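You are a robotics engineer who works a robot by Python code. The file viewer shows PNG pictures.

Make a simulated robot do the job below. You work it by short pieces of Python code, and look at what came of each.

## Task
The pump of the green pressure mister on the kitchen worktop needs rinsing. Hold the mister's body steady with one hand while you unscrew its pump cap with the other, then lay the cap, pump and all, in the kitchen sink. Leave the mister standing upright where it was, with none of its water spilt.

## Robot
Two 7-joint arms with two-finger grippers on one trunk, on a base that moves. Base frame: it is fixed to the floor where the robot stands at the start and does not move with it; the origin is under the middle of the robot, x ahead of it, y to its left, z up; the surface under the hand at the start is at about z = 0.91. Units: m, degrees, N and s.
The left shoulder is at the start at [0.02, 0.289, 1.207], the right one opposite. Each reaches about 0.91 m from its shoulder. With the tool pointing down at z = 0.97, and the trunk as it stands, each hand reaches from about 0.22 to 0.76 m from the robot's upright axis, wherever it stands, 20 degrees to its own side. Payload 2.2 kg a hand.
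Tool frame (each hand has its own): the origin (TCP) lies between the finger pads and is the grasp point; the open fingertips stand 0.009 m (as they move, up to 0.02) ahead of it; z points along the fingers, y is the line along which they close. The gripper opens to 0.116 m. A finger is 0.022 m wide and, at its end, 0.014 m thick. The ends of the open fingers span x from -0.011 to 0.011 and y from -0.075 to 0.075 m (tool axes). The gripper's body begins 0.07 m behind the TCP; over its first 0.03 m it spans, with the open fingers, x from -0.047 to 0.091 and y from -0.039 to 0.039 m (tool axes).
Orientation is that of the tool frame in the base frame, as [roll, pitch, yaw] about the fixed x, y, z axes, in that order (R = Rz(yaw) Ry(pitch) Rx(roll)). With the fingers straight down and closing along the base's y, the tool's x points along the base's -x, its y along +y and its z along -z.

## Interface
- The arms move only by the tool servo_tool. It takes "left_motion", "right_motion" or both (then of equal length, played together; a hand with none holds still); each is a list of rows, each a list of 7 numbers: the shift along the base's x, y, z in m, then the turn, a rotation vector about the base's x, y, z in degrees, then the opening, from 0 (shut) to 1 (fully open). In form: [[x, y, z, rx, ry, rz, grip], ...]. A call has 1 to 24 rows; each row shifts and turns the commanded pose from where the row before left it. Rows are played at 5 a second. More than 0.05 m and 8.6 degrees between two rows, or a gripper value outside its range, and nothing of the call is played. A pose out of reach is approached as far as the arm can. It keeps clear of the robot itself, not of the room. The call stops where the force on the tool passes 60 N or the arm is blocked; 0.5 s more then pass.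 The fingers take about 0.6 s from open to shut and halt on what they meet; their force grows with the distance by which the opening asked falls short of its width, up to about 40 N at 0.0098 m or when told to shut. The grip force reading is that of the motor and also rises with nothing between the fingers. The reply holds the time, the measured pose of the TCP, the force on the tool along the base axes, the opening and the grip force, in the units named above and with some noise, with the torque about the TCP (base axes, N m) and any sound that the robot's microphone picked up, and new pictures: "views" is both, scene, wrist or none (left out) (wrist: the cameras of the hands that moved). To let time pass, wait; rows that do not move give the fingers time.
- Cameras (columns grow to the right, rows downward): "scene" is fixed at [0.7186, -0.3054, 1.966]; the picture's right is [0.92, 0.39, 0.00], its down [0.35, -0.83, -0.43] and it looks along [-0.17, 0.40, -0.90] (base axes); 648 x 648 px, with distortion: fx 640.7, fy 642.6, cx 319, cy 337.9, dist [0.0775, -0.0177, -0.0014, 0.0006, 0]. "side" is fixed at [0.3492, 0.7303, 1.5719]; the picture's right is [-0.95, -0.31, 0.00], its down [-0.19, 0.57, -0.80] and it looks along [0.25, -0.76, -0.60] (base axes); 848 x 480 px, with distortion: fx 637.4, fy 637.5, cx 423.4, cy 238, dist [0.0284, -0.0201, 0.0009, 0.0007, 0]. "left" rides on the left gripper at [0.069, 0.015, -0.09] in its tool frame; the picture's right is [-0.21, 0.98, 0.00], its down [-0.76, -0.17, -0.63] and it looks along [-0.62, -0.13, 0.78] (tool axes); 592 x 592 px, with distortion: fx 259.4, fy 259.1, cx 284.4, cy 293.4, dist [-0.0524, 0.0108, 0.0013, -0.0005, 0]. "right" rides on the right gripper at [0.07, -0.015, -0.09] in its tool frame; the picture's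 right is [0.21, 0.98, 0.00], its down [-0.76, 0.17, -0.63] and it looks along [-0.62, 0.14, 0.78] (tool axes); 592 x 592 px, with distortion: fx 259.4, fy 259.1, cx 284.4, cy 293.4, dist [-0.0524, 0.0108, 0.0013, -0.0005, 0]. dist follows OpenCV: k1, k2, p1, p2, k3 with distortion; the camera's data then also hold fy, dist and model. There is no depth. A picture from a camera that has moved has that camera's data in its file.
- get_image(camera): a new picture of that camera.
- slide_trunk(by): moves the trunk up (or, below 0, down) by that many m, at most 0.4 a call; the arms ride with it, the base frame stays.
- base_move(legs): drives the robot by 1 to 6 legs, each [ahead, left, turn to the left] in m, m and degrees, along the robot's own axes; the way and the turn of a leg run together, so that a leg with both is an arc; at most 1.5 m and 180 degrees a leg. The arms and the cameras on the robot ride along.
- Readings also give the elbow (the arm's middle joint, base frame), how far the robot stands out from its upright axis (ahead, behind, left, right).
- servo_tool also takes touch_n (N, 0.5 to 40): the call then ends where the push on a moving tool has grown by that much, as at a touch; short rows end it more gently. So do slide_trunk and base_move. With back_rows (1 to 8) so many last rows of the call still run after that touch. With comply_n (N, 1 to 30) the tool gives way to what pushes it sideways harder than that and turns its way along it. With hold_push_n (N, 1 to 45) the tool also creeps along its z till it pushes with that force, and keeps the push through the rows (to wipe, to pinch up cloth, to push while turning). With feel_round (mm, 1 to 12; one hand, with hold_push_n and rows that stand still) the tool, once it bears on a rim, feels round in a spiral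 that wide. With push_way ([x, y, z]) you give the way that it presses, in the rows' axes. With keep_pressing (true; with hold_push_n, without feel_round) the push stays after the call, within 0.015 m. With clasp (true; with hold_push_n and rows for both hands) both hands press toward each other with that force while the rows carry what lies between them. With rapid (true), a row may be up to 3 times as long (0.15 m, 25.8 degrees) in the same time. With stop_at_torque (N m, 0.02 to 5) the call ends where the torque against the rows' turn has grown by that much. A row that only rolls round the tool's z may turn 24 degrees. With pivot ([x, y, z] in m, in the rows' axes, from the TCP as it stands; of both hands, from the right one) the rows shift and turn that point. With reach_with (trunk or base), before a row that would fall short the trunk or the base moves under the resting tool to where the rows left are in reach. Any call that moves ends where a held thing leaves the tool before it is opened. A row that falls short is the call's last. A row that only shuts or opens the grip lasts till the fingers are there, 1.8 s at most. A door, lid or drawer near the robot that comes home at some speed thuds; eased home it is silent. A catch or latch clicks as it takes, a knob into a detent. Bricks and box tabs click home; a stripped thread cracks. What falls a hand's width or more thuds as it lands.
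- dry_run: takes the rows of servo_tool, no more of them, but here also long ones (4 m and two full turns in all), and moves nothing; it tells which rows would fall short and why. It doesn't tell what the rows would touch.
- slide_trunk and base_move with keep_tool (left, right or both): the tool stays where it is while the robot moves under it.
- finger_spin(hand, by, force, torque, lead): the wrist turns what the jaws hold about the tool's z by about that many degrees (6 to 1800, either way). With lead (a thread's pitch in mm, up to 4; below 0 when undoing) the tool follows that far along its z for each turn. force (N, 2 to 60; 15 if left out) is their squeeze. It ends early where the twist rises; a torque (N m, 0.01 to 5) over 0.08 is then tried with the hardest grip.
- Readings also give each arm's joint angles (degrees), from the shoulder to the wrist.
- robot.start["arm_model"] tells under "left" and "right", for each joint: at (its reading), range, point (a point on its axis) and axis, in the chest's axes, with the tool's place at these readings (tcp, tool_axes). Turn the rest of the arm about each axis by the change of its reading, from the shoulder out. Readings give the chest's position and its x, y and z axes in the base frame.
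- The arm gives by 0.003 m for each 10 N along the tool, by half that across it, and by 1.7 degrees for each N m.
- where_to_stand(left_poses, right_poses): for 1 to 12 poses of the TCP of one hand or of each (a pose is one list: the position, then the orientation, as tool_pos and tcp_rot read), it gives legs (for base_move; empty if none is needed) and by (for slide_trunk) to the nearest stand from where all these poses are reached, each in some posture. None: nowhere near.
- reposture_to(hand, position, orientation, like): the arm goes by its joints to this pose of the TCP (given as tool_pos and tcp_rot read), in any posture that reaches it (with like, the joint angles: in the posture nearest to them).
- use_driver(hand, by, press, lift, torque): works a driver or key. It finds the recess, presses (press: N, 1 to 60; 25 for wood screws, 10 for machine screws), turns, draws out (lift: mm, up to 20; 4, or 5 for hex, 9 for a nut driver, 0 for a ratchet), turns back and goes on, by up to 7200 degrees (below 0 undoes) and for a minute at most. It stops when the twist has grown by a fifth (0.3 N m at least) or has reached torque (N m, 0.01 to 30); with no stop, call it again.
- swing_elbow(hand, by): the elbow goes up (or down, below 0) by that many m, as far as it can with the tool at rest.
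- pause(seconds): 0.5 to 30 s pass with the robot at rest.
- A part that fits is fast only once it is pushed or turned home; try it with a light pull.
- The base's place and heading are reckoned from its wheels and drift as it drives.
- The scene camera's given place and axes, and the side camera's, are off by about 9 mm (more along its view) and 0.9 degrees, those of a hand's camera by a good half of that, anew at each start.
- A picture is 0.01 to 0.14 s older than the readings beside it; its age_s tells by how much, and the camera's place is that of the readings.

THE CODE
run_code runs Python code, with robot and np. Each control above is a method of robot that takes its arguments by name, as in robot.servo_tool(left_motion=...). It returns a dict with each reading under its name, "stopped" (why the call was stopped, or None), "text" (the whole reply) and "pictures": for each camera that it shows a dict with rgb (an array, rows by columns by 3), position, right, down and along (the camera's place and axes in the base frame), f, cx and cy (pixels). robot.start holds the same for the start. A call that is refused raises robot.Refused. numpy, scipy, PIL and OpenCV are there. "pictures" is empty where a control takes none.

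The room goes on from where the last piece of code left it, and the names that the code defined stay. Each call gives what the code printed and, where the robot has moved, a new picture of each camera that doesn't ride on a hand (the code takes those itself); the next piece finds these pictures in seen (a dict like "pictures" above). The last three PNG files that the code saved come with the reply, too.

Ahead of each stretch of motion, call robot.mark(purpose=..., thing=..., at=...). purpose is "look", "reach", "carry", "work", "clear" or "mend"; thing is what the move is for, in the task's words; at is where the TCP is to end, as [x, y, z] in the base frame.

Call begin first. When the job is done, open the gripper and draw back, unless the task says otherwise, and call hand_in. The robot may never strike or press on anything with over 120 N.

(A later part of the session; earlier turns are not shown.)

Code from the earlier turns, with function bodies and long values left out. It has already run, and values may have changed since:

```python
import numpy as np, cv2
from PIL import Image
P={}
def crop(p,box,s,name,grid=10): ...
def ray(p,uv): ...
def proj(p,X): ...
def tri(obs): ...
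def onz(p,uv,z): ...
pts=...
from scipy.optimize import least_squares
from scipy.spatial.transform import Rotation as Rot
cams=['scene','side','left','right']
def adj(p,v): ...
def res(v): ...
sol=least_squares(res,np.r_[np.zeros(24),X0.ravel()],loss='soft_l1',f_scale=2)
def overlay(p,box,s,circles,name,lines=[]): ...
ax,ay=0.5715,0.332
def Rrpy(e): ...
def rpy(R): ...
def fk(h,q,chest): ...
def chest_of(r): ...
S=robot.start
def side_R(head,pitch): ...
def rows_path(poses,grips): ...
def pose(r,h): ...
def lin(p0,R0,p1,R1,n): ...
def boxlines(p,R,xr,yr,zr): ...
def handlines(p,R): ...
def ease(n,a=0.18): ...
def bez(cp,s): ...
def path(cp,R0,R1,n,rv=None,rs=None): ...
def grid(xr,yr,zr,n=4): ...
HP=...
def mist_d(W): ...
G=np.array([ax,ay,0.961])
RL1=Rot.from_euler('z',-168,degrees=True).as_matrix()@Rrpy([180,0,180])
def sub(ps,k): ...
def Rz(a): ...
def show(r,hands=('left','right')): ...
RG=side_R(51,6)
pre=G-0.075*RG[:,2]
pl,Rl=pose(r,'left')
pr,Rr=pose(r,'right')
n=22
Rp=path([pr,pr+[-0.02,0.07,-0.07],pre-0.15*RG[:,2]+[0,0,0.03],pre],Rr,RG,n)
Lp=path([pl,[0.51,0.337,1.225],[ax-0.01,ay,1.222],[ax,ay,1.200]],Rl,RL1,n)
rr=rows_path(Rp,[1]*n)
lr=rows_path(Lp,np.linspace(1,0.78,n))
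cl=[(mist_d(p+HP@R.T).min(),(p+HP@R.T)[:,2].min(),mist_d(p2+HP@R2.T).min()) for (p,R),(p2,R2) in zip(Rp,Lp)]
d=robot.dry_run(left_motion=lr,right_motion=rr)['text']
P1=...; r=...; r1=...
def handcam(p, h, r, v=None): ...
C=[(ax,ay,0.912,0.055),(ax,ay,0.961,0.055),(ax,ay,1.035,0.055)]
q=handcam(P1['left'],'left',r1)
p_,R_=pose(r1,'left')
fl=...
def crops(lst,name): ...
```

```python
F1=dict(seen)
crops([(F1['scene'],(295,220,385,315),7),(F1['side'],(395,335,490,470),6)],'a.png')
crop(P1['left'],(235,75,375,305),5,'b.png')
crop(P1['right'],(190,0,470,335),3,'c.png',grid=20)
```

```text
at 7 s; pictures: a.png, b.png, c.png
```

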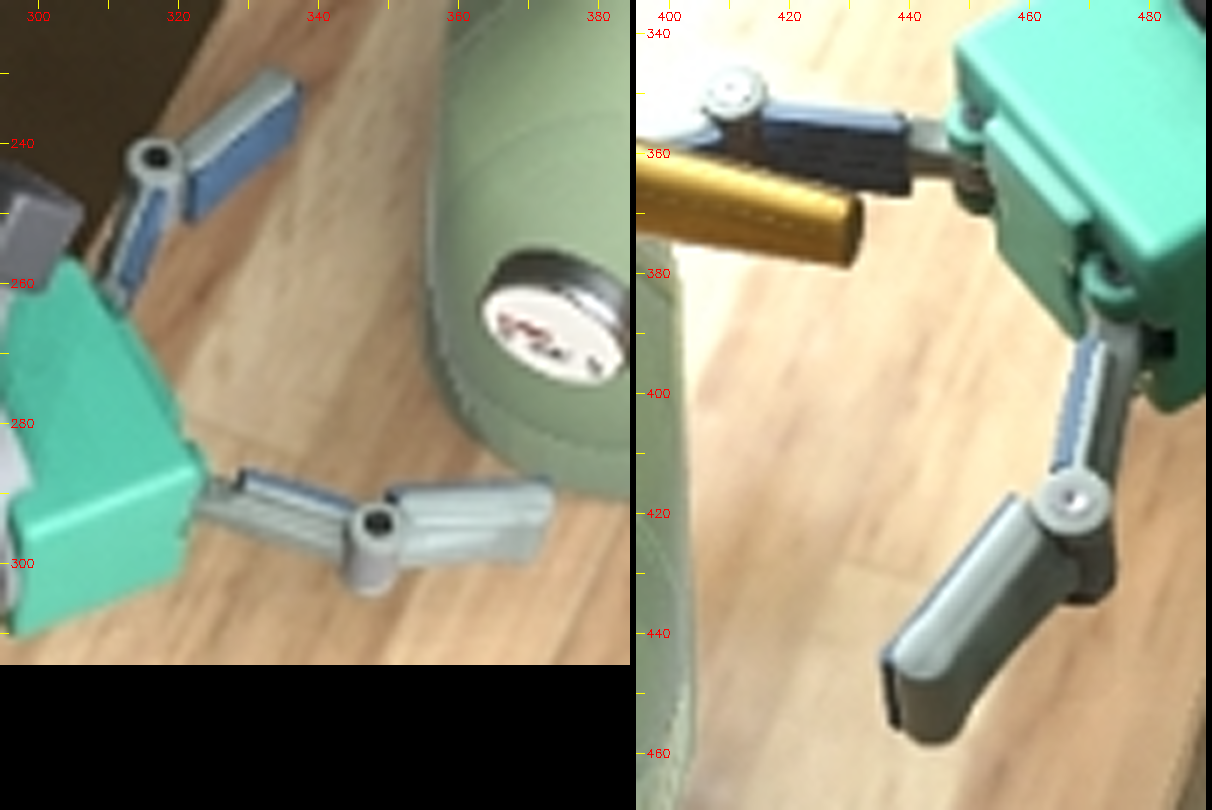

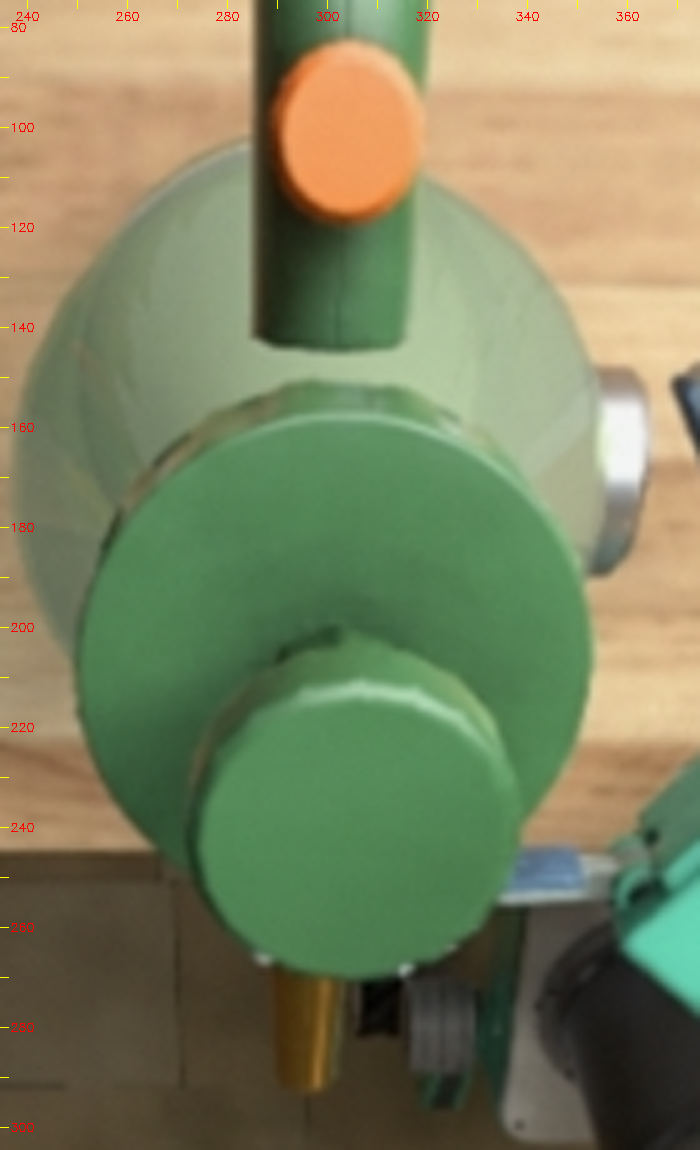

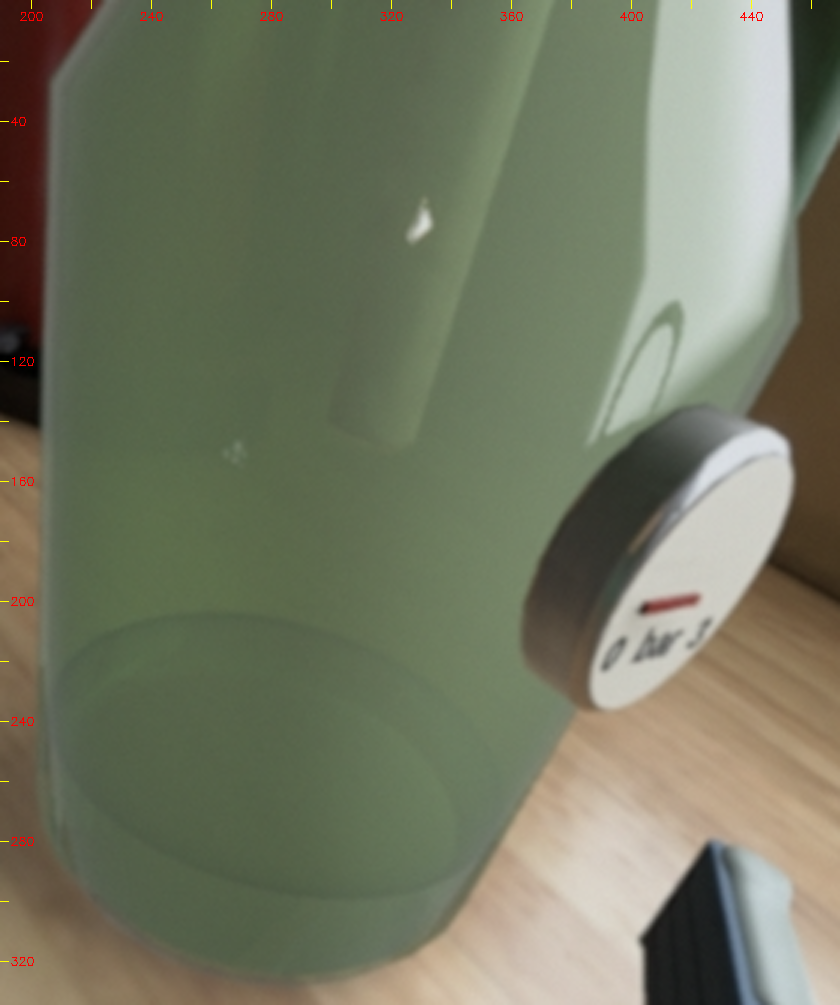

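```python
def cam_in_tool(p,r,h):
    t,R=pose(r,h);q=dict(p)
    q['position']=R.T@(np.array(p['position'])-t)
    for k in('right','down','along'):q[k]=R.T@np.array(p[k])
    return q
CT={h:cam_in_tool(P1[h],r1,h) for h in('left','right')}
for h in CT: print(h,[CT[h][k] for k in('position','right','down','along')])
def tool_from_pic(p,h):
    c=CT[h];A=np.stack([p[k] for k in('right','down','along')],1);B=np.stack([c[k] for k in('right','down','along')],1)
    R=Rot.from_matrix(A@B.T).as_matrix();return np.array(p['position'])-R@c['position'],R
def place(c,t,R,rgb=None):
    q=dict(c);q['position']=t+R@c['position']
    for k in('right','down','along'):q[k]=R@c[k]
    if rgb is not None:q['rgb']=rgb
    return q
views={'left':('left',P['left']),'right':('right',P['right']),'left1':('left',P1['left']),'right1':('right',P1['right'])}
TP={k:tool_from_pic(p,h) for k,(h,p) in views.items()}
pts['knob']['left1']=(306,240.8);pts['orange']['left1']=(305,100);pts['knot']['left1']=(177.7,228.3);pts['knot']['right1']=(62,183)
pts['spout']['left1']=(295,291.5);pts['captop']['left1']=(301.6,209)
pts['gauge']['right1']=(421,193)
pts['tube']={'scene':(388,239),'side':(352.5,407.5),'right':(494,276),'right1':(314,143)}
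names=list(pts)
fing={'right':[((129.5,219.5),(137,263),(117,286),(129,333),(65.5,294)),((426,279.5),(402.5,312),(438,340),(406,373),(475,357.5))],
'left':[((157,282.5),(178,315),(150.5,342.5),(178.5,374),(114.5,360)),((448.5,227),(441.5,269),(464.5,292.5),(451,338.5),(516.3,300.5))],
'left1':[((192.5,267.3),(210.5,301.5),(177,327.5),(202,363),(143,342)),((402,227),(400,268),(426.5,286),(419.5,331.5),(473,290))]}
pinobs=[('scene',-1,(317,242)),('scene',1,(348.7,294.2)),('side',-1,(467,417.7)),('side',1,(410.7,349.5)),('left1',1,(396.5,185.3))]
sil={'right1':[(206,40),(204.5,100),(203.3,160),(202.5,230),(381,240),(362,270),(345,298),(450,117)],'left1':[(237.3,168)],'left':[(329,228),(260.3,222)],'side':[(297.7,392),(402,385),(304.5,435),(404.6,455)],'scene':[(357.7,230),(421.3,230),(355,262)]}
def unpack(v):
    Qc={c:adj(P[c],v[6*i:6*i+6]) for i,c in enumerate(['scene','side'])}
    M={h:adj(CT[h],v[12+6*i:18+6*i]) for i,h in enumerate(['left','right'])}
    T={}
    for i,(k,(h,p)) in enumerate(views.items()):
        e=v[24+6*i:30+6*i];T[k]=(TP[k][0]+e[:3],Rot.from_rotvec(e[3:]).as_matrix()@TP[k][1])
        Qc[k]=place(M[h],*T[k],p['rgb'])
    return Qc,M,T,v[48:57],v[57:60],v[60:].reshape(-1,3)
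def res2(v,verbose=False):
    Qc,M,T,g,cyl,X=unpack(v);r=[]
    wx,hg,zt_,zr,xp,yp,zp,h2,dz=g
    for k,x in zip(names,X):
        e=[proj(Qc[c],x)[0]-uv for c,uv in pts[k].items()]
        if verbose: print(k,x,np.round(e,1).tolist())
        r+=list(np.ravel(e)/(2 if k.startswith('c_') or k in('captop','gauge','tube') else 0.9))
    for k,ff in fing.items():
        dh,d=(h2-hg,dz) if k=='left1' else (0,0)
        for s,f in zip((-1,1),ff):
            Y=s*(hg+dh);W=[(wx,Y,zt_+d),(-wx,Y,zt_+d),(wx,Y,zr+d),(-wx,Y,zr+d),(xp,s*(yp+dh),zp+d)]
            e=proj(M[views[k][0]],W)-np.array(f)
            if verbose: print(k,s,np.round(e,1).tolist())
            r+=list((e/np.array([1.2,1.2,1.2,1.2,0.6])[:,None]).ravel())
    for c,s,uv in pinobs:
        e=proj(Qc[c],T['right1'][0]+T['right1'][1]@[xp,s*yp,zp])[0]-uv;r+=list(e/0.6)
        if verbose: print('pin',c,s,np.round(e,1))
    for c,L in sil.items():
        e=[]
        for uv in L:
            o,d=ray(Qc[c],uv);nn=np.array([-d[1],d[0]])/np.hypot(d[0],d[1]);e.append(abs((cyl[:2]-o[:2])@nn)-cyl[2])
        r+=list(np.array(e)/(0.0005 if c.endswith('1') else 0.001))
        if verbose: print('sil',c,np.array(e))
    for k in('knob','captop','tube'): r+=list((X[names.index(k)][:2]-cyl[:2])/0.0007)
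    for i in range(4):
        s=1 if i<2 else 0.6
        r+=list(v[6*i:6*i+3]/(0.006*s))+list(v[6*i+3:6*i+6]/np.radians(0.55*s))
    for i in range(4): r+=list(v[24+6*i:27+6*i]/0.0015)+list(v[27+6*i:30+6*i]/np.radians(0.2))
    r+=[(wx-0.011)/0.001,(hg-0.058)/0.0005,(zt_-0.009)/0.001,(hg-h2-0.0128)/0.0005]
    return np.array(r)
X0=np.array([sol.x[24:].reshape(-1,3)[i] if k!='tube' else [ax,ay,1.002] for i,k in enumerate(names)])
v0=np.r_[np.zeros(48),[.011,.058,.009,-.027,.014,.068,-.03,.045,.006],[ax,ay,.055],X0.ravel()]
s2=least_squares(res2,v0,loss='soft_l1',f_scale=2,x_scale=0.005)
res2(s2.x,True)
Qc,M,T,g,cyl,X=unpack(s2.x)
print(np.round(s2.x[:48].reshape(-1,6)*[1000,1000,1000,57.3,57.3,57.3],2));print(g,cyl)
for k in('left1','right1'):
    t,R=T[k];z=1.123 if k=='left1' else 0.961
    print(k,'axis in tool',R.T@(np.r_[cyl[:2],z]-t),'delta base',np.r_[cyl[:2],z]-t)
```

```text
left [array([ 0.0699,  0.0174, -0.0914]), array([-0.2162,  0.9764,  0.0007]), array([-0.7572, -0.1673, -0.6314]), array([-0.6165, -0.1371,  0.7754])]
right [array([ 0.0689, -0.0148, -0.0907]), array([0.2145, 0.9768, 0.0018]), array([-0.757 ,  0.1673, -0.6316]), array([-0.6173,  0.134 ,  0.7752])]
knob [0.5741 0.3257 1.1681] [[0.1, 0.4], [0.2, 0.6], [-1.4, -0.4], [0.6, 0.8], [0.8, 1.7]]
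orange [0.6351 0.3249 1.1089] [[0.6, 0.3], [-1.0, -0.2], [-0.7, -0.0], [-0.0, 0.8]]
spout [0.4829 0.3278 1.0961] [[-0.6, -0.2], [0.1, 0.2], [1.2, 0.3], [-0.3, 0.2], [0.4, -1.4]]
gauge [0.572  0.2599 1.0128] [[-0.2, -0.5], [0.7, -0.2], [0.6, 0.5], [0.2, 0.3]]
captop [0.5737 0.3251 1.1248] [[-0.3, 0.6], [0.6, -0.3], [-3.1, -0.3], [1.5, 2.9]]
drain [ 0.7655 -0.22    0.7422] [[0.8, -0.1], [0.4, 0.3], [0.1, -0.2], [-0.9, 0.2]]
plug [ 0.9685 -0.0336  0.9363] [[-0.2, 0.1], [0.0, 0.2], [0.1, 0.6]]
c_nl [0.5208 0.0476 0.9125] [[-0.5, 0.3], [-2.1, 1.0], [0.6, 1.4], [-3.6, -1.7]]
c_fl [1.0157 0.0398 0.9143] [[-0.3, -0.0], [-0.5, -0.5], [-0.4, 0.8], [0.1, -1.9]]
c_nr [ 0.5093 -0.4675  0.918 ] [[0.7, 0.3], [-0.1, 0.5]]
knot [0.4646 0.5071 0.9106] [[0.3, 0.3], [0.8, -0.5], [0.1, -0.2], [0.6, -0.9], [0.1, -0.2]]
tube [0.5735 0.3245 1.0073] [[-0.6, 0.5], [0.3, -1.3], [-0.9, 0.1], [-1.1, -0.2]]
right -1 [[26.6, 11.0], [23.1, 9.9], [-6.6, -0.9], [-6.2, -0.8], [0.0, -0.1]]
right 1 [[-21.6, -0.4], [-19.2, -0.2], [1.0, -1.0], [2.0, -0.5], [0.3, 0.2]]
left -1 [[21.4, -0.4], [19.9, -0.8], [-2.6, -1.0], [-2.4, 0.2], [-0.3, 0.0]]
left 1 [[-24.8, 9.0], [-22.9, 8.0], [6.7, -1.8], [6.3, -2.6], [0.1, -0.4]]
left1 -1 [[5.2, 4.2], [4.3, 2.3], [-3.8, -1.5], [-4.4, -3.3], [0.3, 0.2]]
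left1 1 [[-3.2, 5.9], [-3.5, 4.5], [9.1, -2.9], [7.8, -4.6], [-0.7, 0.6]]
pin scene -1 [ 0.2 -0.4]
pin scene 1 [ 0.2 -0. ]
pin side -1 [-0.   0.1]
pin side 1 [-0.6 -0.5]
pin left1 1 [ 0.1 -0.2]
sil right1 [ 0.0001  0.0002  0.0003  0.0004  0.0008  0.     -0.0004  0.0003]
sil left1 [-0.0038]
sil left [-0.0016 -0.0005]
sil side [ 0.0004 -0.0002  0.0014  0.    ]
sil scene [-0.0006 -0.0004 -0.001 ]
[[ 1.61 -3.65 -2.09 -0.36 -0.01  0.53]
 [ 7.59 -6.78 -4.02 -0.24 -0.27  0.4 ]
 [ 2.22 -7.43  2.11  0.22 -0.6   0.21]
 [-0.33  0.08  2.25 -0.11 -0.74 -0.37]
 [-0.47  1.51  1.8  -0.07  0.16 -0.07]
 [ 1.04 -0.84 -0.72 -0.06  0.1  -0.05]
 [-2.43 -0.32  1.51 -0.12 -0.29  0.05]
 [ 0.91  0.36 -2.29 -0.01 -0.02 -0.16]]
[ 0.0109  0.0557  0.0081 -0.0282  0.0155  0.0607 -0.0389  0.0475  0.0062] [0.5734 0.3245 0.0542]
left1 axis in tool [0.0018 0.0072 0.081 ] delta base [ 0.0035 -0.0072 -0.0809]
right1 axis in tool [0.0015 0.0047 0.0691] delta base [ 0.0473  0.0503 -0.0057]
at 7 s; pictures: none, as the robot has not moved
```

```python
def unpack(v):
    Qc={c:adj(P[c],v[6*i:6*i+6]) for i,c in enumerate(['scene','side'])}
    M={h:adj(CT[h],v[12+6*i:18+6*i]) for i,h in enumerate(['left','right'])}
    T={}
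    for i,(k,(h,p)) in enumerate(views.items()):
        e=v[24+6*i:30+6*i];T[k]=(TP[k][0]+e[:3],Rot.from_rotvec(e[3:]).as_matrix()@TP[k][1])
        Qc[k]=place(M[h],*T[k],p['rgb'])
    return Qc,M,T,v[48:62],v[62:65],v[65:].reshape(-1,3)
def res2(v,verbose=False):
    Qc,M,T,g,cyl,X=unpack(v);r=[]
    wx,xp=g[:2]
    for k,x in zip(names,X):
        e=[proj(Qc[c],x)[0]-uv for c,uv in pts[k].items()]
        if verbose: print(k,x,np.round(e,1).tolist())
        r+=list(np.ravel(e)/(2 if k.startswith('c_') or k in('captop','gauge','tube') else 0.9))
    for k,ff in fing.items():
        yt,zt_,yr,zr,yp,zp=g[8:14] if k=='left1' else g[2:8]
        for s,f in zip((-1,1),ff):
            W=[(wx,s*yt,zt_),(-wx,s*yt,zt_),(wx,s*yr,zr),(-wx,s*yr,zr),(xp,s*yp,zp)]
            e=proj(M[views[k][0]],W)-np.array(f)
            if verbose: print(k,s,np.round(e,1).tolist())
            r+=list((e/np.array([1.2,1.2,1.2,1.2,0.6])[:,None]).ravel())
    yt,zt_,yr,zr,yp,zp=g[2:8]
    for c,s,uv in pinobs:
        e=proj(Qc[c],T['right1'][0]+T['right1'][1]@[xp,s*yp,zp])[0]-uv;r+=list(e/0.6)
        if verbose: print('pin',c,s,np.round(e,1))
    for c,L in sil.items():
        e=[]
        for uv in L:
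            o,d=ray(Qc[c],uv);nn=np.array([-d[1],d[0]])/np.hypot(d[0],d[1]);e.append(abs((cyl[:2]-o[:2])@nn)-cyl[2])
        r+=list(np.array(e)/(0.0005 if c=='right1' else 0.001))
        if verbose: print('sil',c,np.array(e))
    for k in('knob','captop','tube'): r+=list((X[names.index(k)][:2]-cyl[:2])/0.0007)
    for i in range(4):
        s=1 if i<2 else 0.6
        r+=list(v[6*i:6*i+3]/(0.006*s))+list(v[6*i+3:6*i+6]/np.radians(0.55*s))
    for i in range(4): r+=list(v[24+6*i:27+6*i]/0.0015)+list(v[27+6*i:30+6*i]/np.radians(0.2))
    r+=[(wx-0.011)/0.001,(zt_-0.007)/0.002]
    return np.array(r)
v0=np.r_[s2.x[:48],[.011,.014,.063,.007,.053,-.027,.062,-.038,.046,.014,.044,-.022,.053,-.03],s2.x[57:]]
s3=least_squares(res2,v0,loss='soft_l1',f_scale=2,x_scale=0.005)
res2(s3.x,True)
Qc,M,T,g,cyl,X=unpack(s3.x)
print(np.round(s3.x[:48].reshape(-1,6)*[1000,1000,1000,57.3,57.3,57.3],2));print(g,cyl)
for k in('left1','right1'):
    t,R=T[k];z=1.123 if k=='left1' else 0.961
    print(k,'axis in tool',R.T@(np.r_[cyl[:2],z]-t),'delta base',np.r_[cyl[:2],z]-t)
cx_,cy_=cyl[:2]
overlay(Qc['right1'],(20,0,520,420),2,[(cx_,cy_,z,cyl[2]) for z in(0.912,0.961,1.04)],'b.png');
```

```text
knob [0.5739 0.3252 1.1681] [[0.1, 0.1], [0.2, 0.3], [-0.5, -0.4], [0.2, 0.5], [0.5, 0.6]]
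orange [0.6342 0.3243 1.1083] [[0.2, 0.1], [-0.2, -0.2], [-0.2, -0.2], [-0.1, 0.2]]
spout [0.4832 0.3274 1.0957] [[-0.4, -0.3], [-0.1, 0.1], [0.9, 0.2], [-0.5, -0.1], [0.3, -1.3]]
gauge [0.5719 0.2597 1.0111] [[-0.2, -0.3], [0.3, -0.5], [0.5, 0.5], [0.1, 0.1]]
captop [0.5737 0.3249 1.1246] [[-0.2, 0.2], [0.5, -0.4], [-2.5, -0.2], [0.8, 1.9]]
drain [ 0.7654 -0.2204  0.7367] [[0.8, -0.0], [0.6, 0.3], [0.2, -0.4], [-0.6, 0.6]]
plug [ 0.9687 -0.0334  0.9325] [[-0.4, 0.1], [-0.2, 0.3], [-0.2, 0.7]]
c_nl [0.5205 0.0479 0.9104] [[-0.4, 0.2], [-1.9, 0.9], [0.5, 1.2], [-3.2, -1.7]]
c_fl [1.0161 0.0401 0.9101] [[-0.6, 0.0], [-0.7, -0.2], [-0.6, 0.9], [0.1, -1.1]]
c_nr [ 0.5113 -0.4749  0.9088] [[0.3, 0.1], [-0.0, 0.2]]
knot [0.4643 0.5077 0.909 ] [[0.2, -0.1], [0.2, -0.2], [0.3, 0.3], [0.4, -0.2], [-0.1, 0.0]]
tube [0.5736 0.3246 1.0058] [[-0.5, 0.5], [0.1, -0.9], [-1.2, 0.1], [-1.2, -0.3]]
right -1 [[0.7, 0.7], [-0.2, 0.9], [0.4, -0.2], [-0.2, 1.1], [-0.2, -0.3]]
right 1 [[0.1, -0.5], [1.0, -0.7], [-0.4, -1.4], [0.0, 0.4], [-0.1, 0.4]]
left -1 [[0.2, -0.1], [-0.0, -0.9], [-0.3, -1.0], [0.1, 1.6], [-0.1, 0.3]]
left 1 [[0.5, -0.0], [-0.1, 0.3], [0.0, -0.5], [0.6, 0.0], [-0.3, -0.2]]
left1 -1 [[0.4, 0.9], [-0.4, -0.8], [0.6, -0.3], [0.1, -0.6], [-0.1, -0.0]]
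left1 1 [[0.2, 0.5], [-0.2, -0.4], [0.4, 0.6], [0.3, 0.1], [-0.1, 0.0]]
pin scene -1 [0.2 0.1]
pin scene 1 [ 0.1 -0.1]
pin side -1 [-0.1  0.1]
pin side 1 [-0.3 -0.3]
pin left1 1 [-0.1  0.2]
sil right1 [ 0.0001  0.0002  0.0002  0.0002  0.0008 -0.0001 -0.0006  0.0004]
sil left1 [-0.0053]
sil left [-0.0019 -0.0005]
sil side [-0.     -0.0001  0.0011  0.0001]
sil scene [-0.0004 -0.0007 -0.0008]
[[  0.65  -3.29  -2.69  -0.4   -0.04   0.49]
 [  8.63 -10.21  -2.81   0.07  -0.17   0.4 ]
 [ -2.37  -7.58   1.33   0.18   0.15   0.19]
 [ -4.74   0.38   1.75  -0.04  -0.25  -0.38]
 [ -0.55   1.09   1.39  -0.06   0.03  -0.05]
 [ -0.13  -0.41  -0.38  -0.08   0.05   0.  ]
 [ -1.06  -0.58   0.08  -0.05  -0.05   0.  ]
 [  1.3    0.64  -0.64  -0.1   -0.01  -0.02]]
[ 0.0105  0.0119  0.0648  0.0067  0.0511 -0.0317  0.0602 -0.0394  0.0484
  0.0133  0.0423 -0.0267  0.0525 -0.0329] [0.5735 0.3246 0.0543]
left1 axis in tool [0.001  0.0068 0.0795] delta base [ 0.0022 -0.0069 -0.0795]
right1 axis in tool [-0.0001  0.0048  0.0689] delta base [ 0.0471  0.05   -0.0074]
at 7 s; pictures: b.png
```

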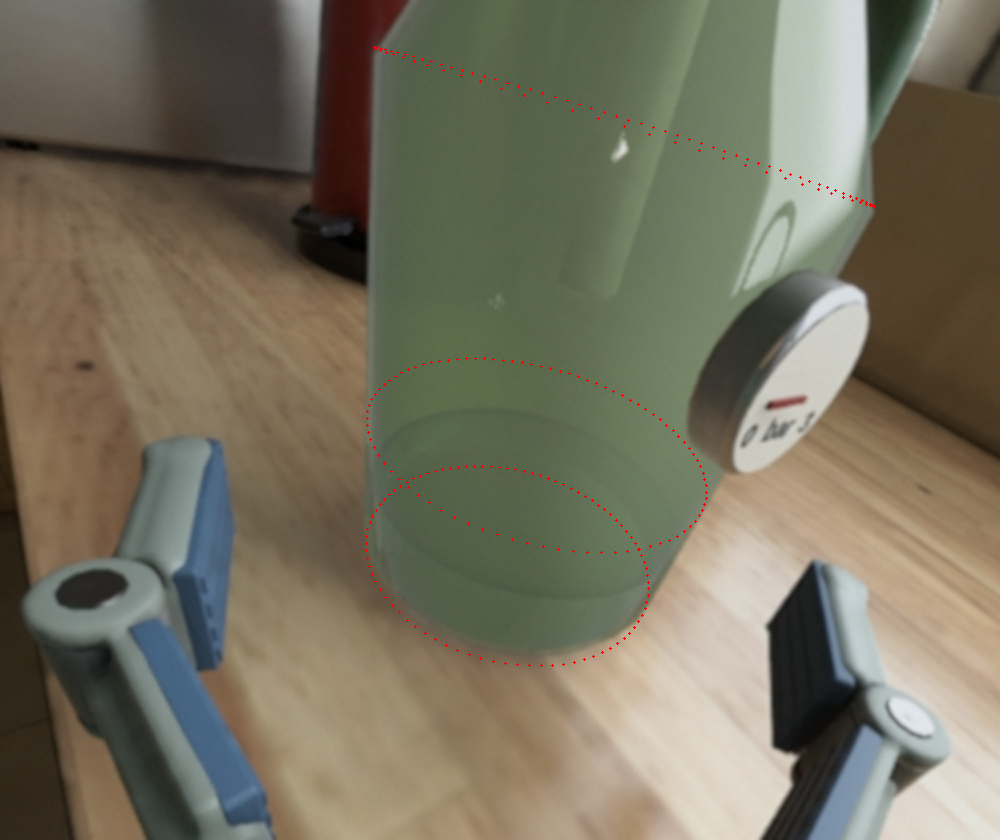

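```python
ax,ay=cyl[:2]
t,R=T['right1']
dl=np.array([ax,ay,0.9625])-t-0.004*R[:,2]
lat=(dl@R[:,1])*R[:,1]
ps=[(bez([0*dl,lat+0.3*(dl-lat),lat+0.6*(dl-lat),dl],s),R) for s in ease(7,0.3)]
rows=rows_path(ps,[1]*7)+[[0,0,0,0,0,0,g_] for g_ in (1,0.92,0.86,0.8)]
print(robot.dry_run(right_motion=rows)['text'])
robot.mark(purpose='reach',thing="green pressure mister's body",at=[float(v) for v in pose(r1,'right')[0]+dl])
r=robot.servo_tool(right_motion=rows,views='wrist');show(r);r2=r
P2={h:robot.get_image(camera=h)['pictures'][h] for h in('left','right')}
Image.fromarray(P2['left']['rgb']).save('left.png');Image.fromarray(P2['right']['rgb']).save('right.png')
```

```text
every row is in reach
stopped None clock 10.5
left [0.5726, 0.332, 1.2021] [179.8, 0.2, 12.0] F [0.6, 0.2, -0.1] T [0.03, 0.03, 0.07] gap 0.0884 gf 0.1 q [136.8, 29.3, 54.0, 63.8, -50.9, -100.2, -143.0] elb [0.2596, 0.447, 1.3397]
right [0.5681, 0.3218, 0.9639] [179.0, -83.8, 52.0] F [1.0, -0.6, 0.5] T [-0.03, -0.02, 0.05] gap 0.1021 gf 39.1 q [67.5, -14.7, 98.7, 66.6, -6.4, 29.5, 70.9] elb [0.3431, -0.1648, 0.9794]
chest [0.0049, 0.0038, 1.1068] [0.0016, 0.0025, 0.2]
at 11 s; pictures: scene, side, left.png, right.png
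```

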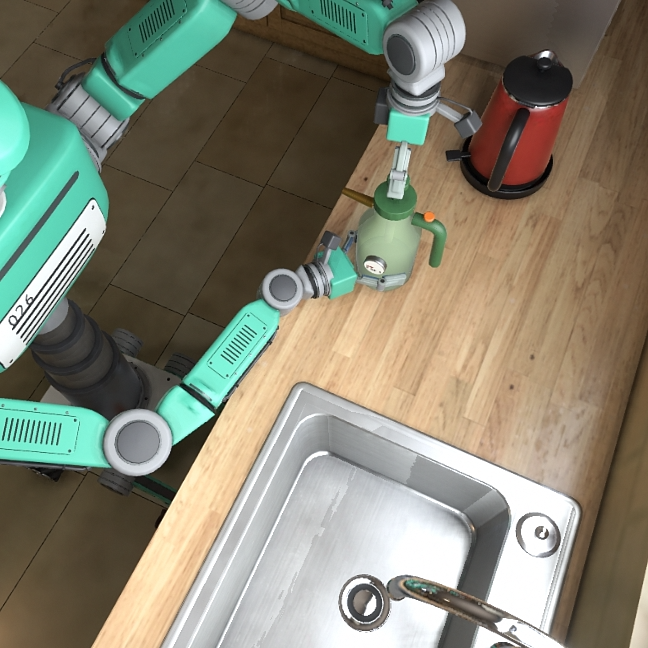

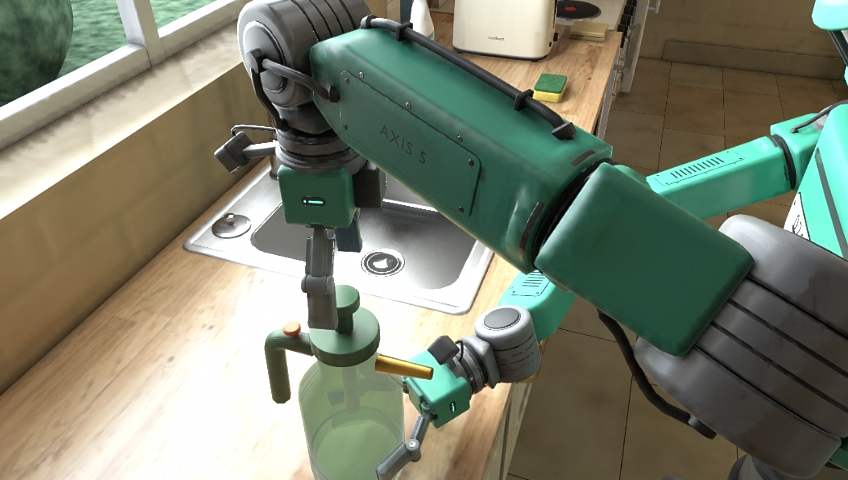

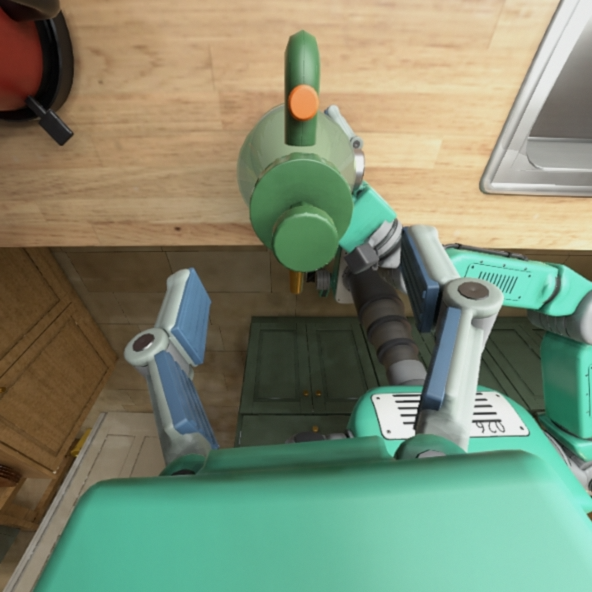

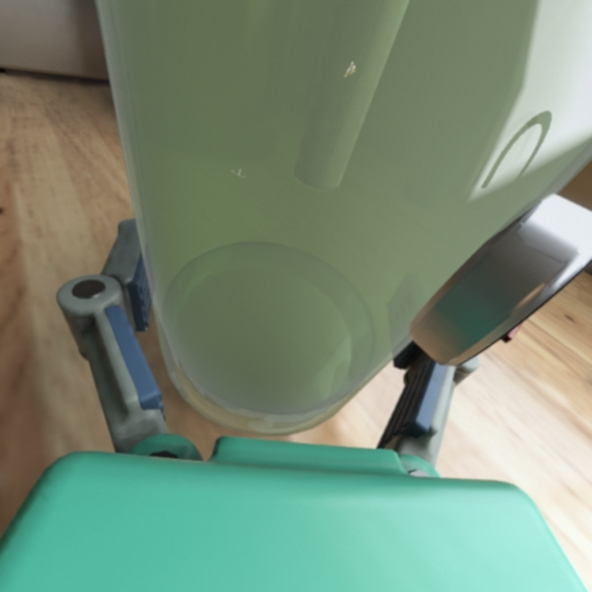

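```python
tl,Rl2=tool_from_pic(P2['left'],'left')
e=s3.x[36:42]
ql=place(M['left'],tl+e[:3],Rot.from_rotvec(e[3:]).as_matrix()@Rl2,P2['left']['rgb'])
cx_,cy_=ax-0.0005,ay+0.0005
C=[(cx_,cy_,1.168,0.0168),(cx_,cy_,1.158,0.0172),(cx_,cy_,1.1246,0.0335),(cx_,cy_,1.107,0.034)]
overlay(ql,(235,75,375,305),5,C,'a.png')
qs=dict(Qc['side']);qs['rgb']=seen['side']['rgb']
overlay(qs,(260,270,440,400),6,C+[(0.634,0.3245,1.108,0.009)],'b.png');
print(tl,e,pose(r2,'left')[0])
```

```text
[0.5726 0.332  1.2021] [-0.0011 -0.0006  0.0001 -0.0009 -0.0009  0.    ] [0.5726 0.332  1.2021]
at 11 s; pictures: a.png, b.png
```

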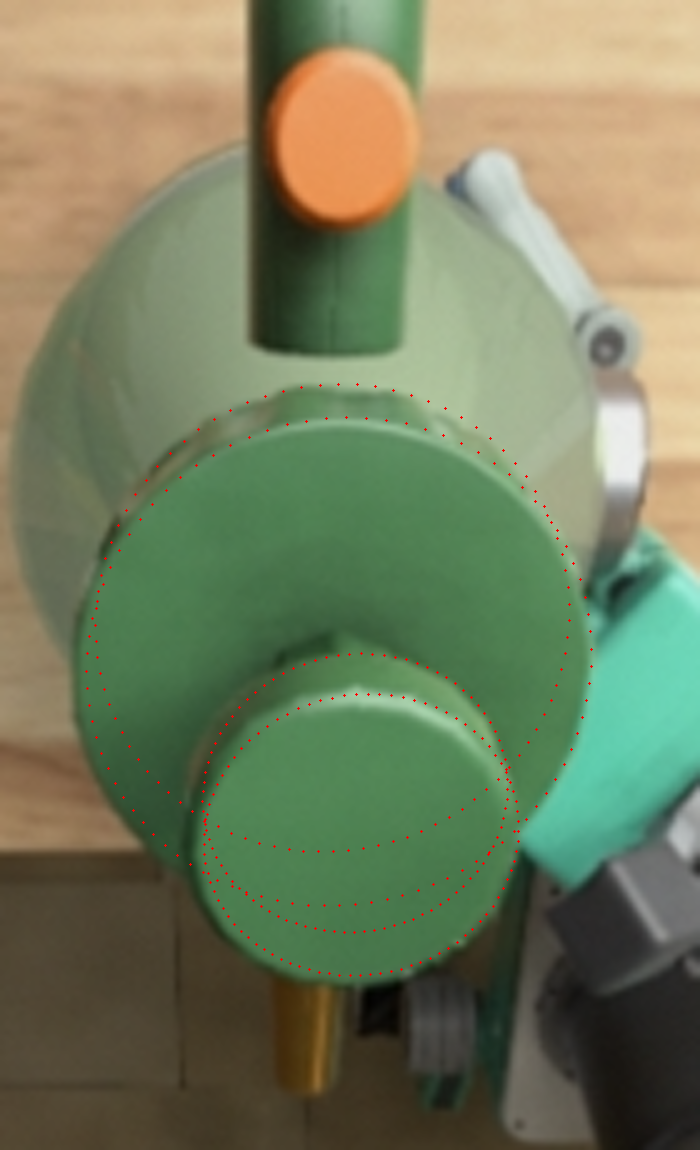

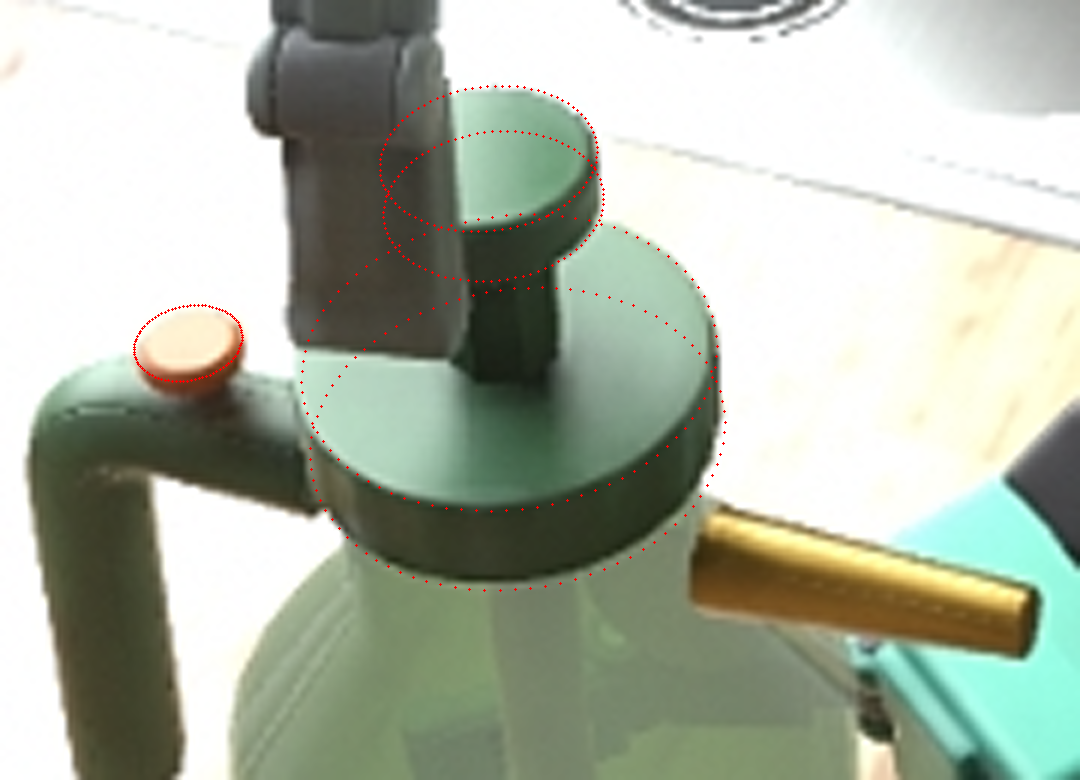

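```python
pl,Rl=pose(r2,'left')
capg=np.array([0.574,0.3262,1.128]);RL2=Rrpy([180,0,-8])
ps=path([pl,[capg[0],capg[1],1.18],[capg[0],capg[1],1.15],capg],Rl,RL2,7)
rows=rows_path(ps,np.linspace(0.77,0.72,7))+[[0,0,0,0,0,0,g_] for g_ in (0.64,0.56,0.46,0.4)]
print(robot.dry_run(left_motion=rows)['text'])
robot.mark(purpose='reach',thing="pump cap",at=[float(v) for v in capg])
r=robot.servo_tool(left_motion=rows,views='both');show(r);r3=r
Image.fromarray(r['pictures']['left']['rgb']).save('left.png')
crop(r['pictures']['side'],(250,230,450,410),5,'b.png')
```

```text
every row is in reach
stopped None clock 13.6
left [0.5721, 0.327, 1.1288] [-179.9, -0.3, -8.0] F [0.7, 1.8, 2.9] T [0.05, -0.01, 0.02] gap 0.0641 gf 37.9 q [132.5, 34.1, 55.6, 74.9, -55.9, -92.4, -157.0] elb [0.2641, 0.47, 1.3101]
right [0.5672, 0.3215, 0.9636] [179.4, -83.7, 51.3] F [-0.2, -2.6, -0.2] T [0.08, 0.01, -0.03] gap 0.1021 gf 39.3 q [67.5, -14.6, 98.7, 66.8, -6.4, 29.7, 71.0] elb [0.3414, -0.1666, 0.9807]
chest [0.0037, 0.0029, 1.1068] [0.0016, 0.0025, 0.2]
Traceback (most recent call last):
  File "code22", line 10, in <module>
    crop(r['pictures']['side'],(250,230,450,410),5,'b.png')
         ~~~~~~~~~~~~~^^^^^^^^
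KeyError: 'side'
at 14 s; pictures: scene, side, left.png
```

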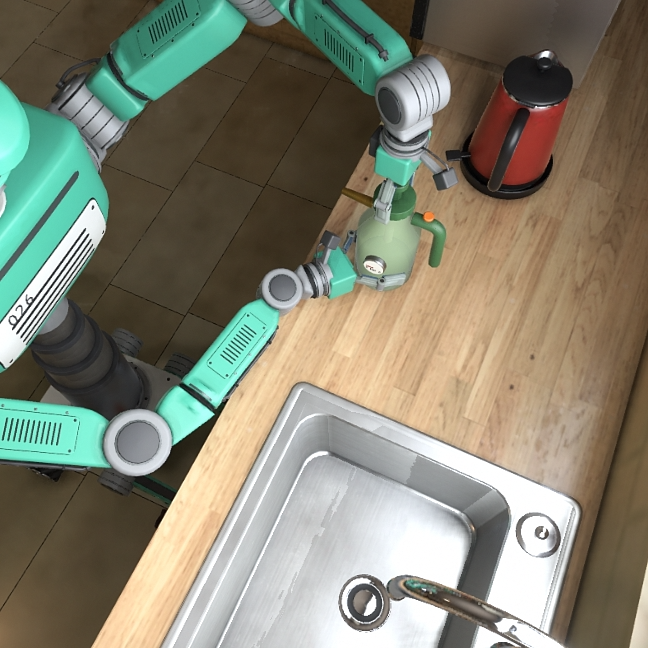

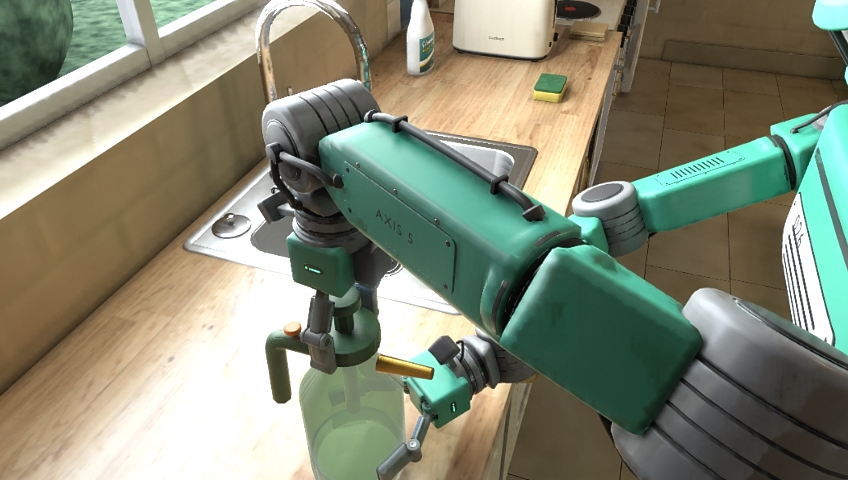

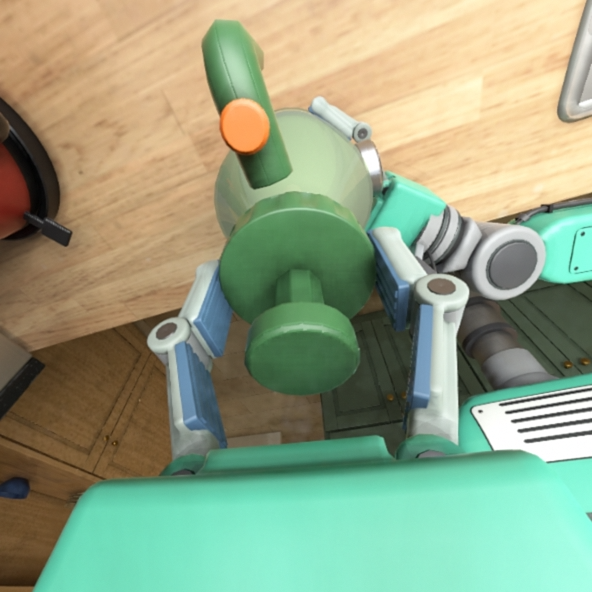

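```python
crop(seen['side'],(250,270,450,410),5,'b.png')
p=r3['pictures']['left']
qt=dict(M['left']);qt['rgb']=p['rgb']
def tcirc(q,box,s,circs,name):
    return overlay(q,box,s,circs,name)
tcirc(qt,(170,170,430,410),4,[(0,0,0.0028,0.034),(0,0,-0.0395,0.0175),(0,0,-0.0295,0.0175),(0,0,0.020,0.034)],'a.png')
# finger pad corners
for uv,s in [((218,261),-1),((370,231),1)]:
    o,d=ray(qt,uv);print(o+d*(0.0105-o[0])/d[0])
```

```text
[ 0.0105 -0.036   0.0153]
[0.0105 0.0353 0.0156]
at 14 s; pictures: b.png, a.png
```

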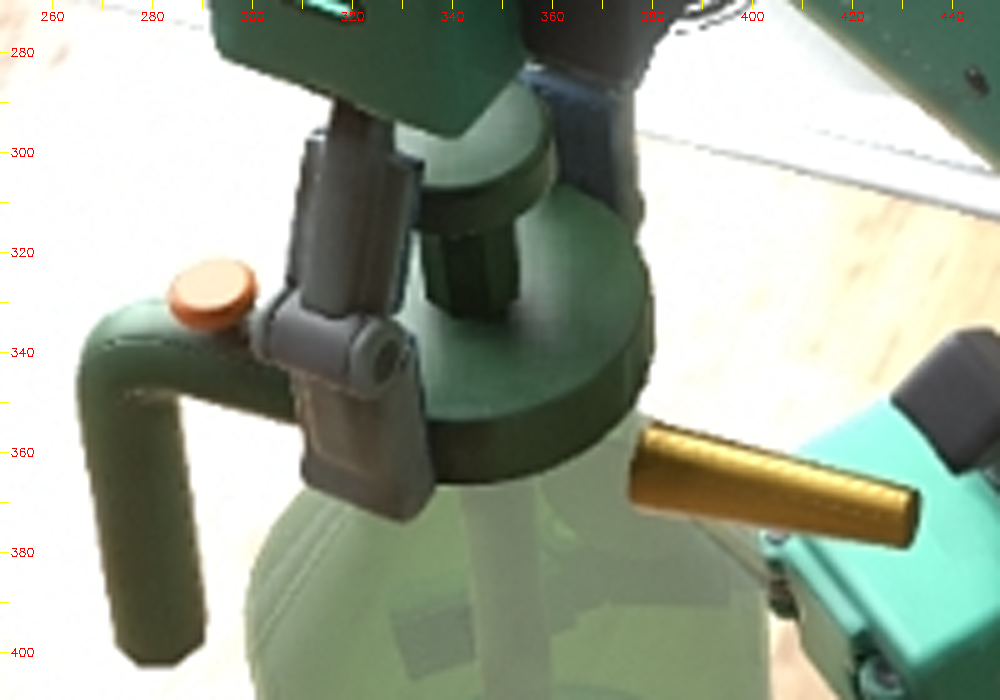

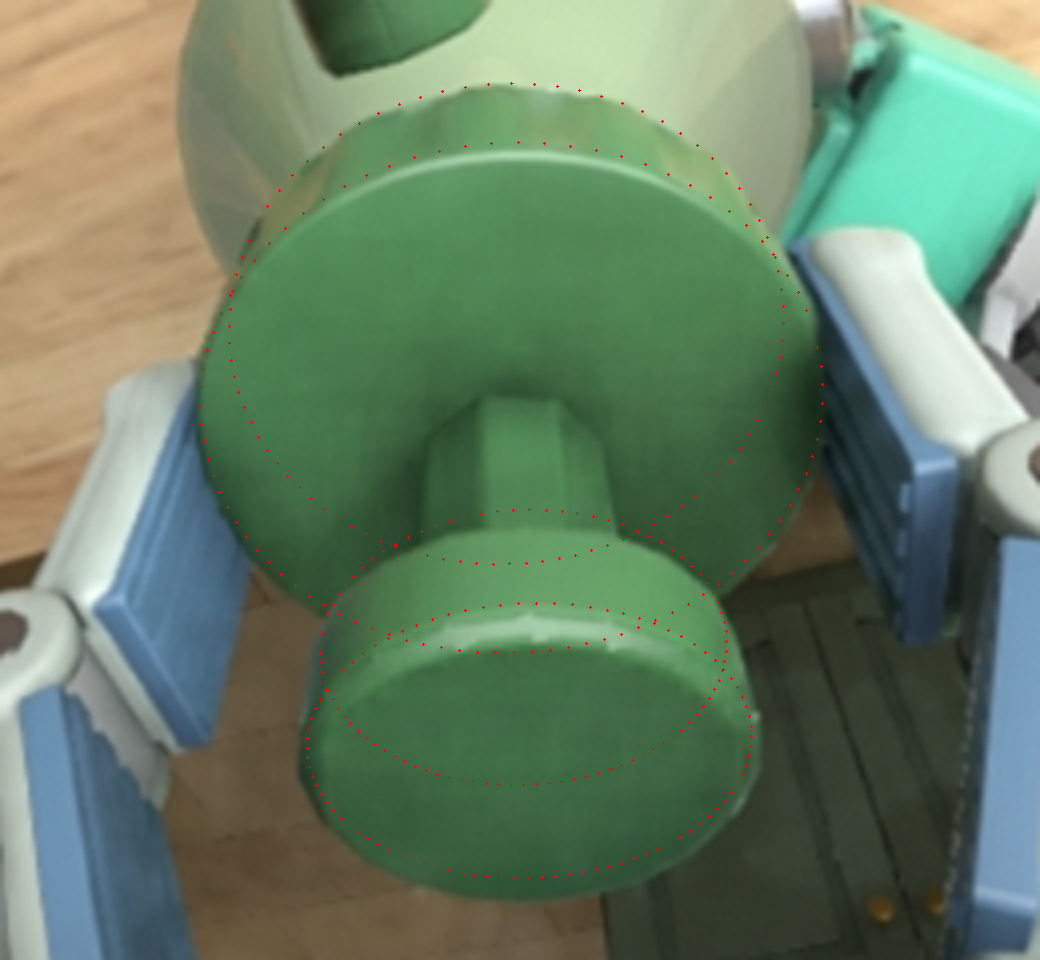

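```python
robot.mark(purpose='work',thing="pump cap",at=[float(v) for v in capg+[0,0,0.003]])
def turn_rows(steps,lead,g=0.4): return [[0,0,lead*a/360,0,0,a,g] for a in steps]
r=robot.servo_tool(left_motion=turn_rows([4,7,9,10,10,10,10],0.003),stop_at_torque=2.5,views='wrist');show(r);r4=r
print(r['text'])
Image.fromarray(r['pictures']['left']['rgb']).save('left.png')
```

```text
stopped None clock 15.5
left [0.5723, 0.3261, 1.1287] [-179.9, -0.2, 51.9] F [0.2, 2.5, 2.3] T [0.06, -0.03, 0.01] gap 0.0641 gf 38.2 q [137.3, 30.4, 45.6, 74.5, -48.7, -88.2, -100.9] elb [0.2557, 0.4517, 1.3316]
right [0.5672, 0.3218, 0.9636] [179.8, -83.9, 51.2] F [0.7, -0.9, -0.5] T [0.03, 0.01, 0.04] gap 0.1021 gf 39.3 q [67.6, -14.6, 98.7, 66.7, -6.2, 29.4, 70.9] elb [0.3414, -0.1666, 0.9807]
chest [0.0035, 0.003, 1.1067] [0.0016, 0.0025, 0.2]
clock: 15.5
left_tool_pos: [0.5723, 0.3261, 1.1287]
left_tcp_rot: [-179.9, -0.2, 51.9]
left_force: [0.2, 2.5, 2.3]
left_wrist_torque: [0.06, -0.03, 0.01]
left_finger_gap: 0.0641
left_gripper_force: 38.2
left_joint angles: [137.3, 30.4, 45.6, 74.5, -48.7, -88.2, -100.9]
left_elbow: [0.2557, 0.4517, 1.3316]
right_tool_pos: [0.5672, 0.3218, 0.9636]
right_tcp_rot: [179.8, -83.9, 51.2]
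right_force: [0.7, -0.9, -0.5]
right_wrist_torque: [0.03, 0.01, 0.04]
right_finger_gap: 0.1021
right_gripper_force: 39.3
right_joint angles: [67.6, -14.6, 98.7, 66.7, -6.2, 29.4, 70.9]
right_elbow: [0.3414, -0.1666, 0.9807]
left joints allow a turn about the tool's z of: [80.0, -320.0]
trunk travel left (down, up): [-0.25, 0.24]
robot x, y, heading: [0.0016, 0.0025, 0.2]
stands out: [0.654, 0.274, 0.542, 0.355]
chest position: [0.0035, 0.003, 1.1067]
chest axes: [[1.0, 0.0, -0.0042], [0.0, 1.0, -0.0033], [0.0042, 0.0033, 1.0]]
at 15 s; pictures: scene, side, left.png
```

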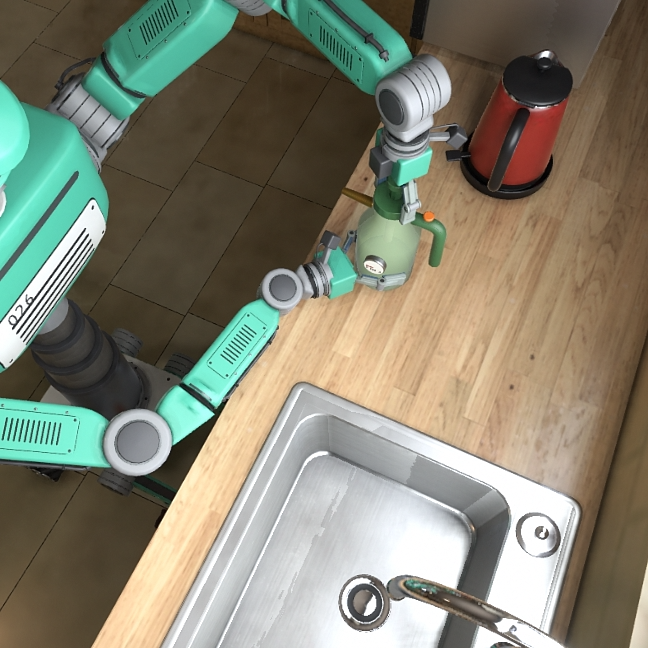

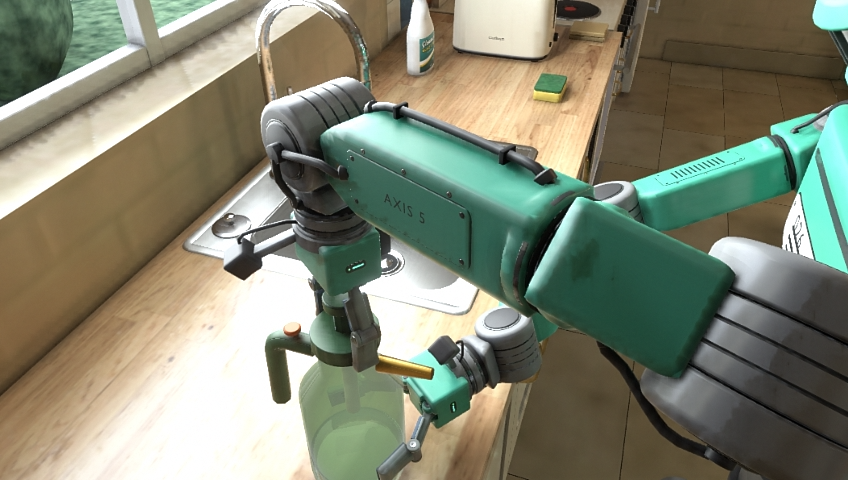

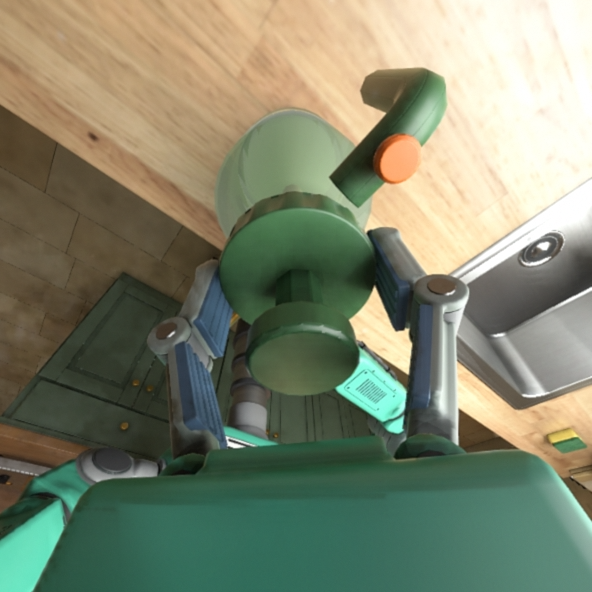

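```python
rows=turn_rows([12]+[20]*12+[12],0.0042)
print(robot.dry_run(left_motion=rows)['text'])
r=robot.servo_tool(left_motion=rows,stop_at_torque=1.0,views='wrist');show(r);r5=r
print([l for l in r['text'].split('\n') if not l.startswith(('left_','right_','chest'))])
Image.fromarray(r['pictures']['left']['rgb']).save('left.png')
crop(robot.get_image(camera='side')['pictures']['side'],(250,270,450,410),5,'b.png')
```

```text
every row is in reach
stopped None clock 18.7
left [0.5732, 0.3252, 1.1317] [179.9, -0.4, -44.1] F [0.4, 2.4, -0.2] T [0.03, -0.01, 0.0] gap 0.0641 gf 38.0 q [148.5, -2.4, -9.0, 74.2, 7.1, -74.6, 127.7] elb [0.2395, 0.2799, 1.4014]
right [0.568, 0.3209, 0.9644] [-179.4, -84.0, 50.2] F [-0.6, -1.8, 0.0] T [0.15, -0.01, -0.05] gap 0.1021 gf 38.8 q [67.4, -14.7, 98.8, 66.6, -6.5, 29.6, 71.0] elb [0.3403, -0.163, 0.9809]
chest [0.005, 0.0018, 1.1063] [0.0016, 0.0025, 0.2]
['clock: 18.7', "left joints allow a turn about the tool's z of: [340.0, -60.0]", 'trunk travel left (down, up): [-0.25, 0.24]', 'robot x, y, heading: [0.0016, 0.0025, 0.2]', 'stands out: [0.634, 0.274, 0.373, 0.356]']
at 19 s; pictures: scene, side, left.png, b.png
```

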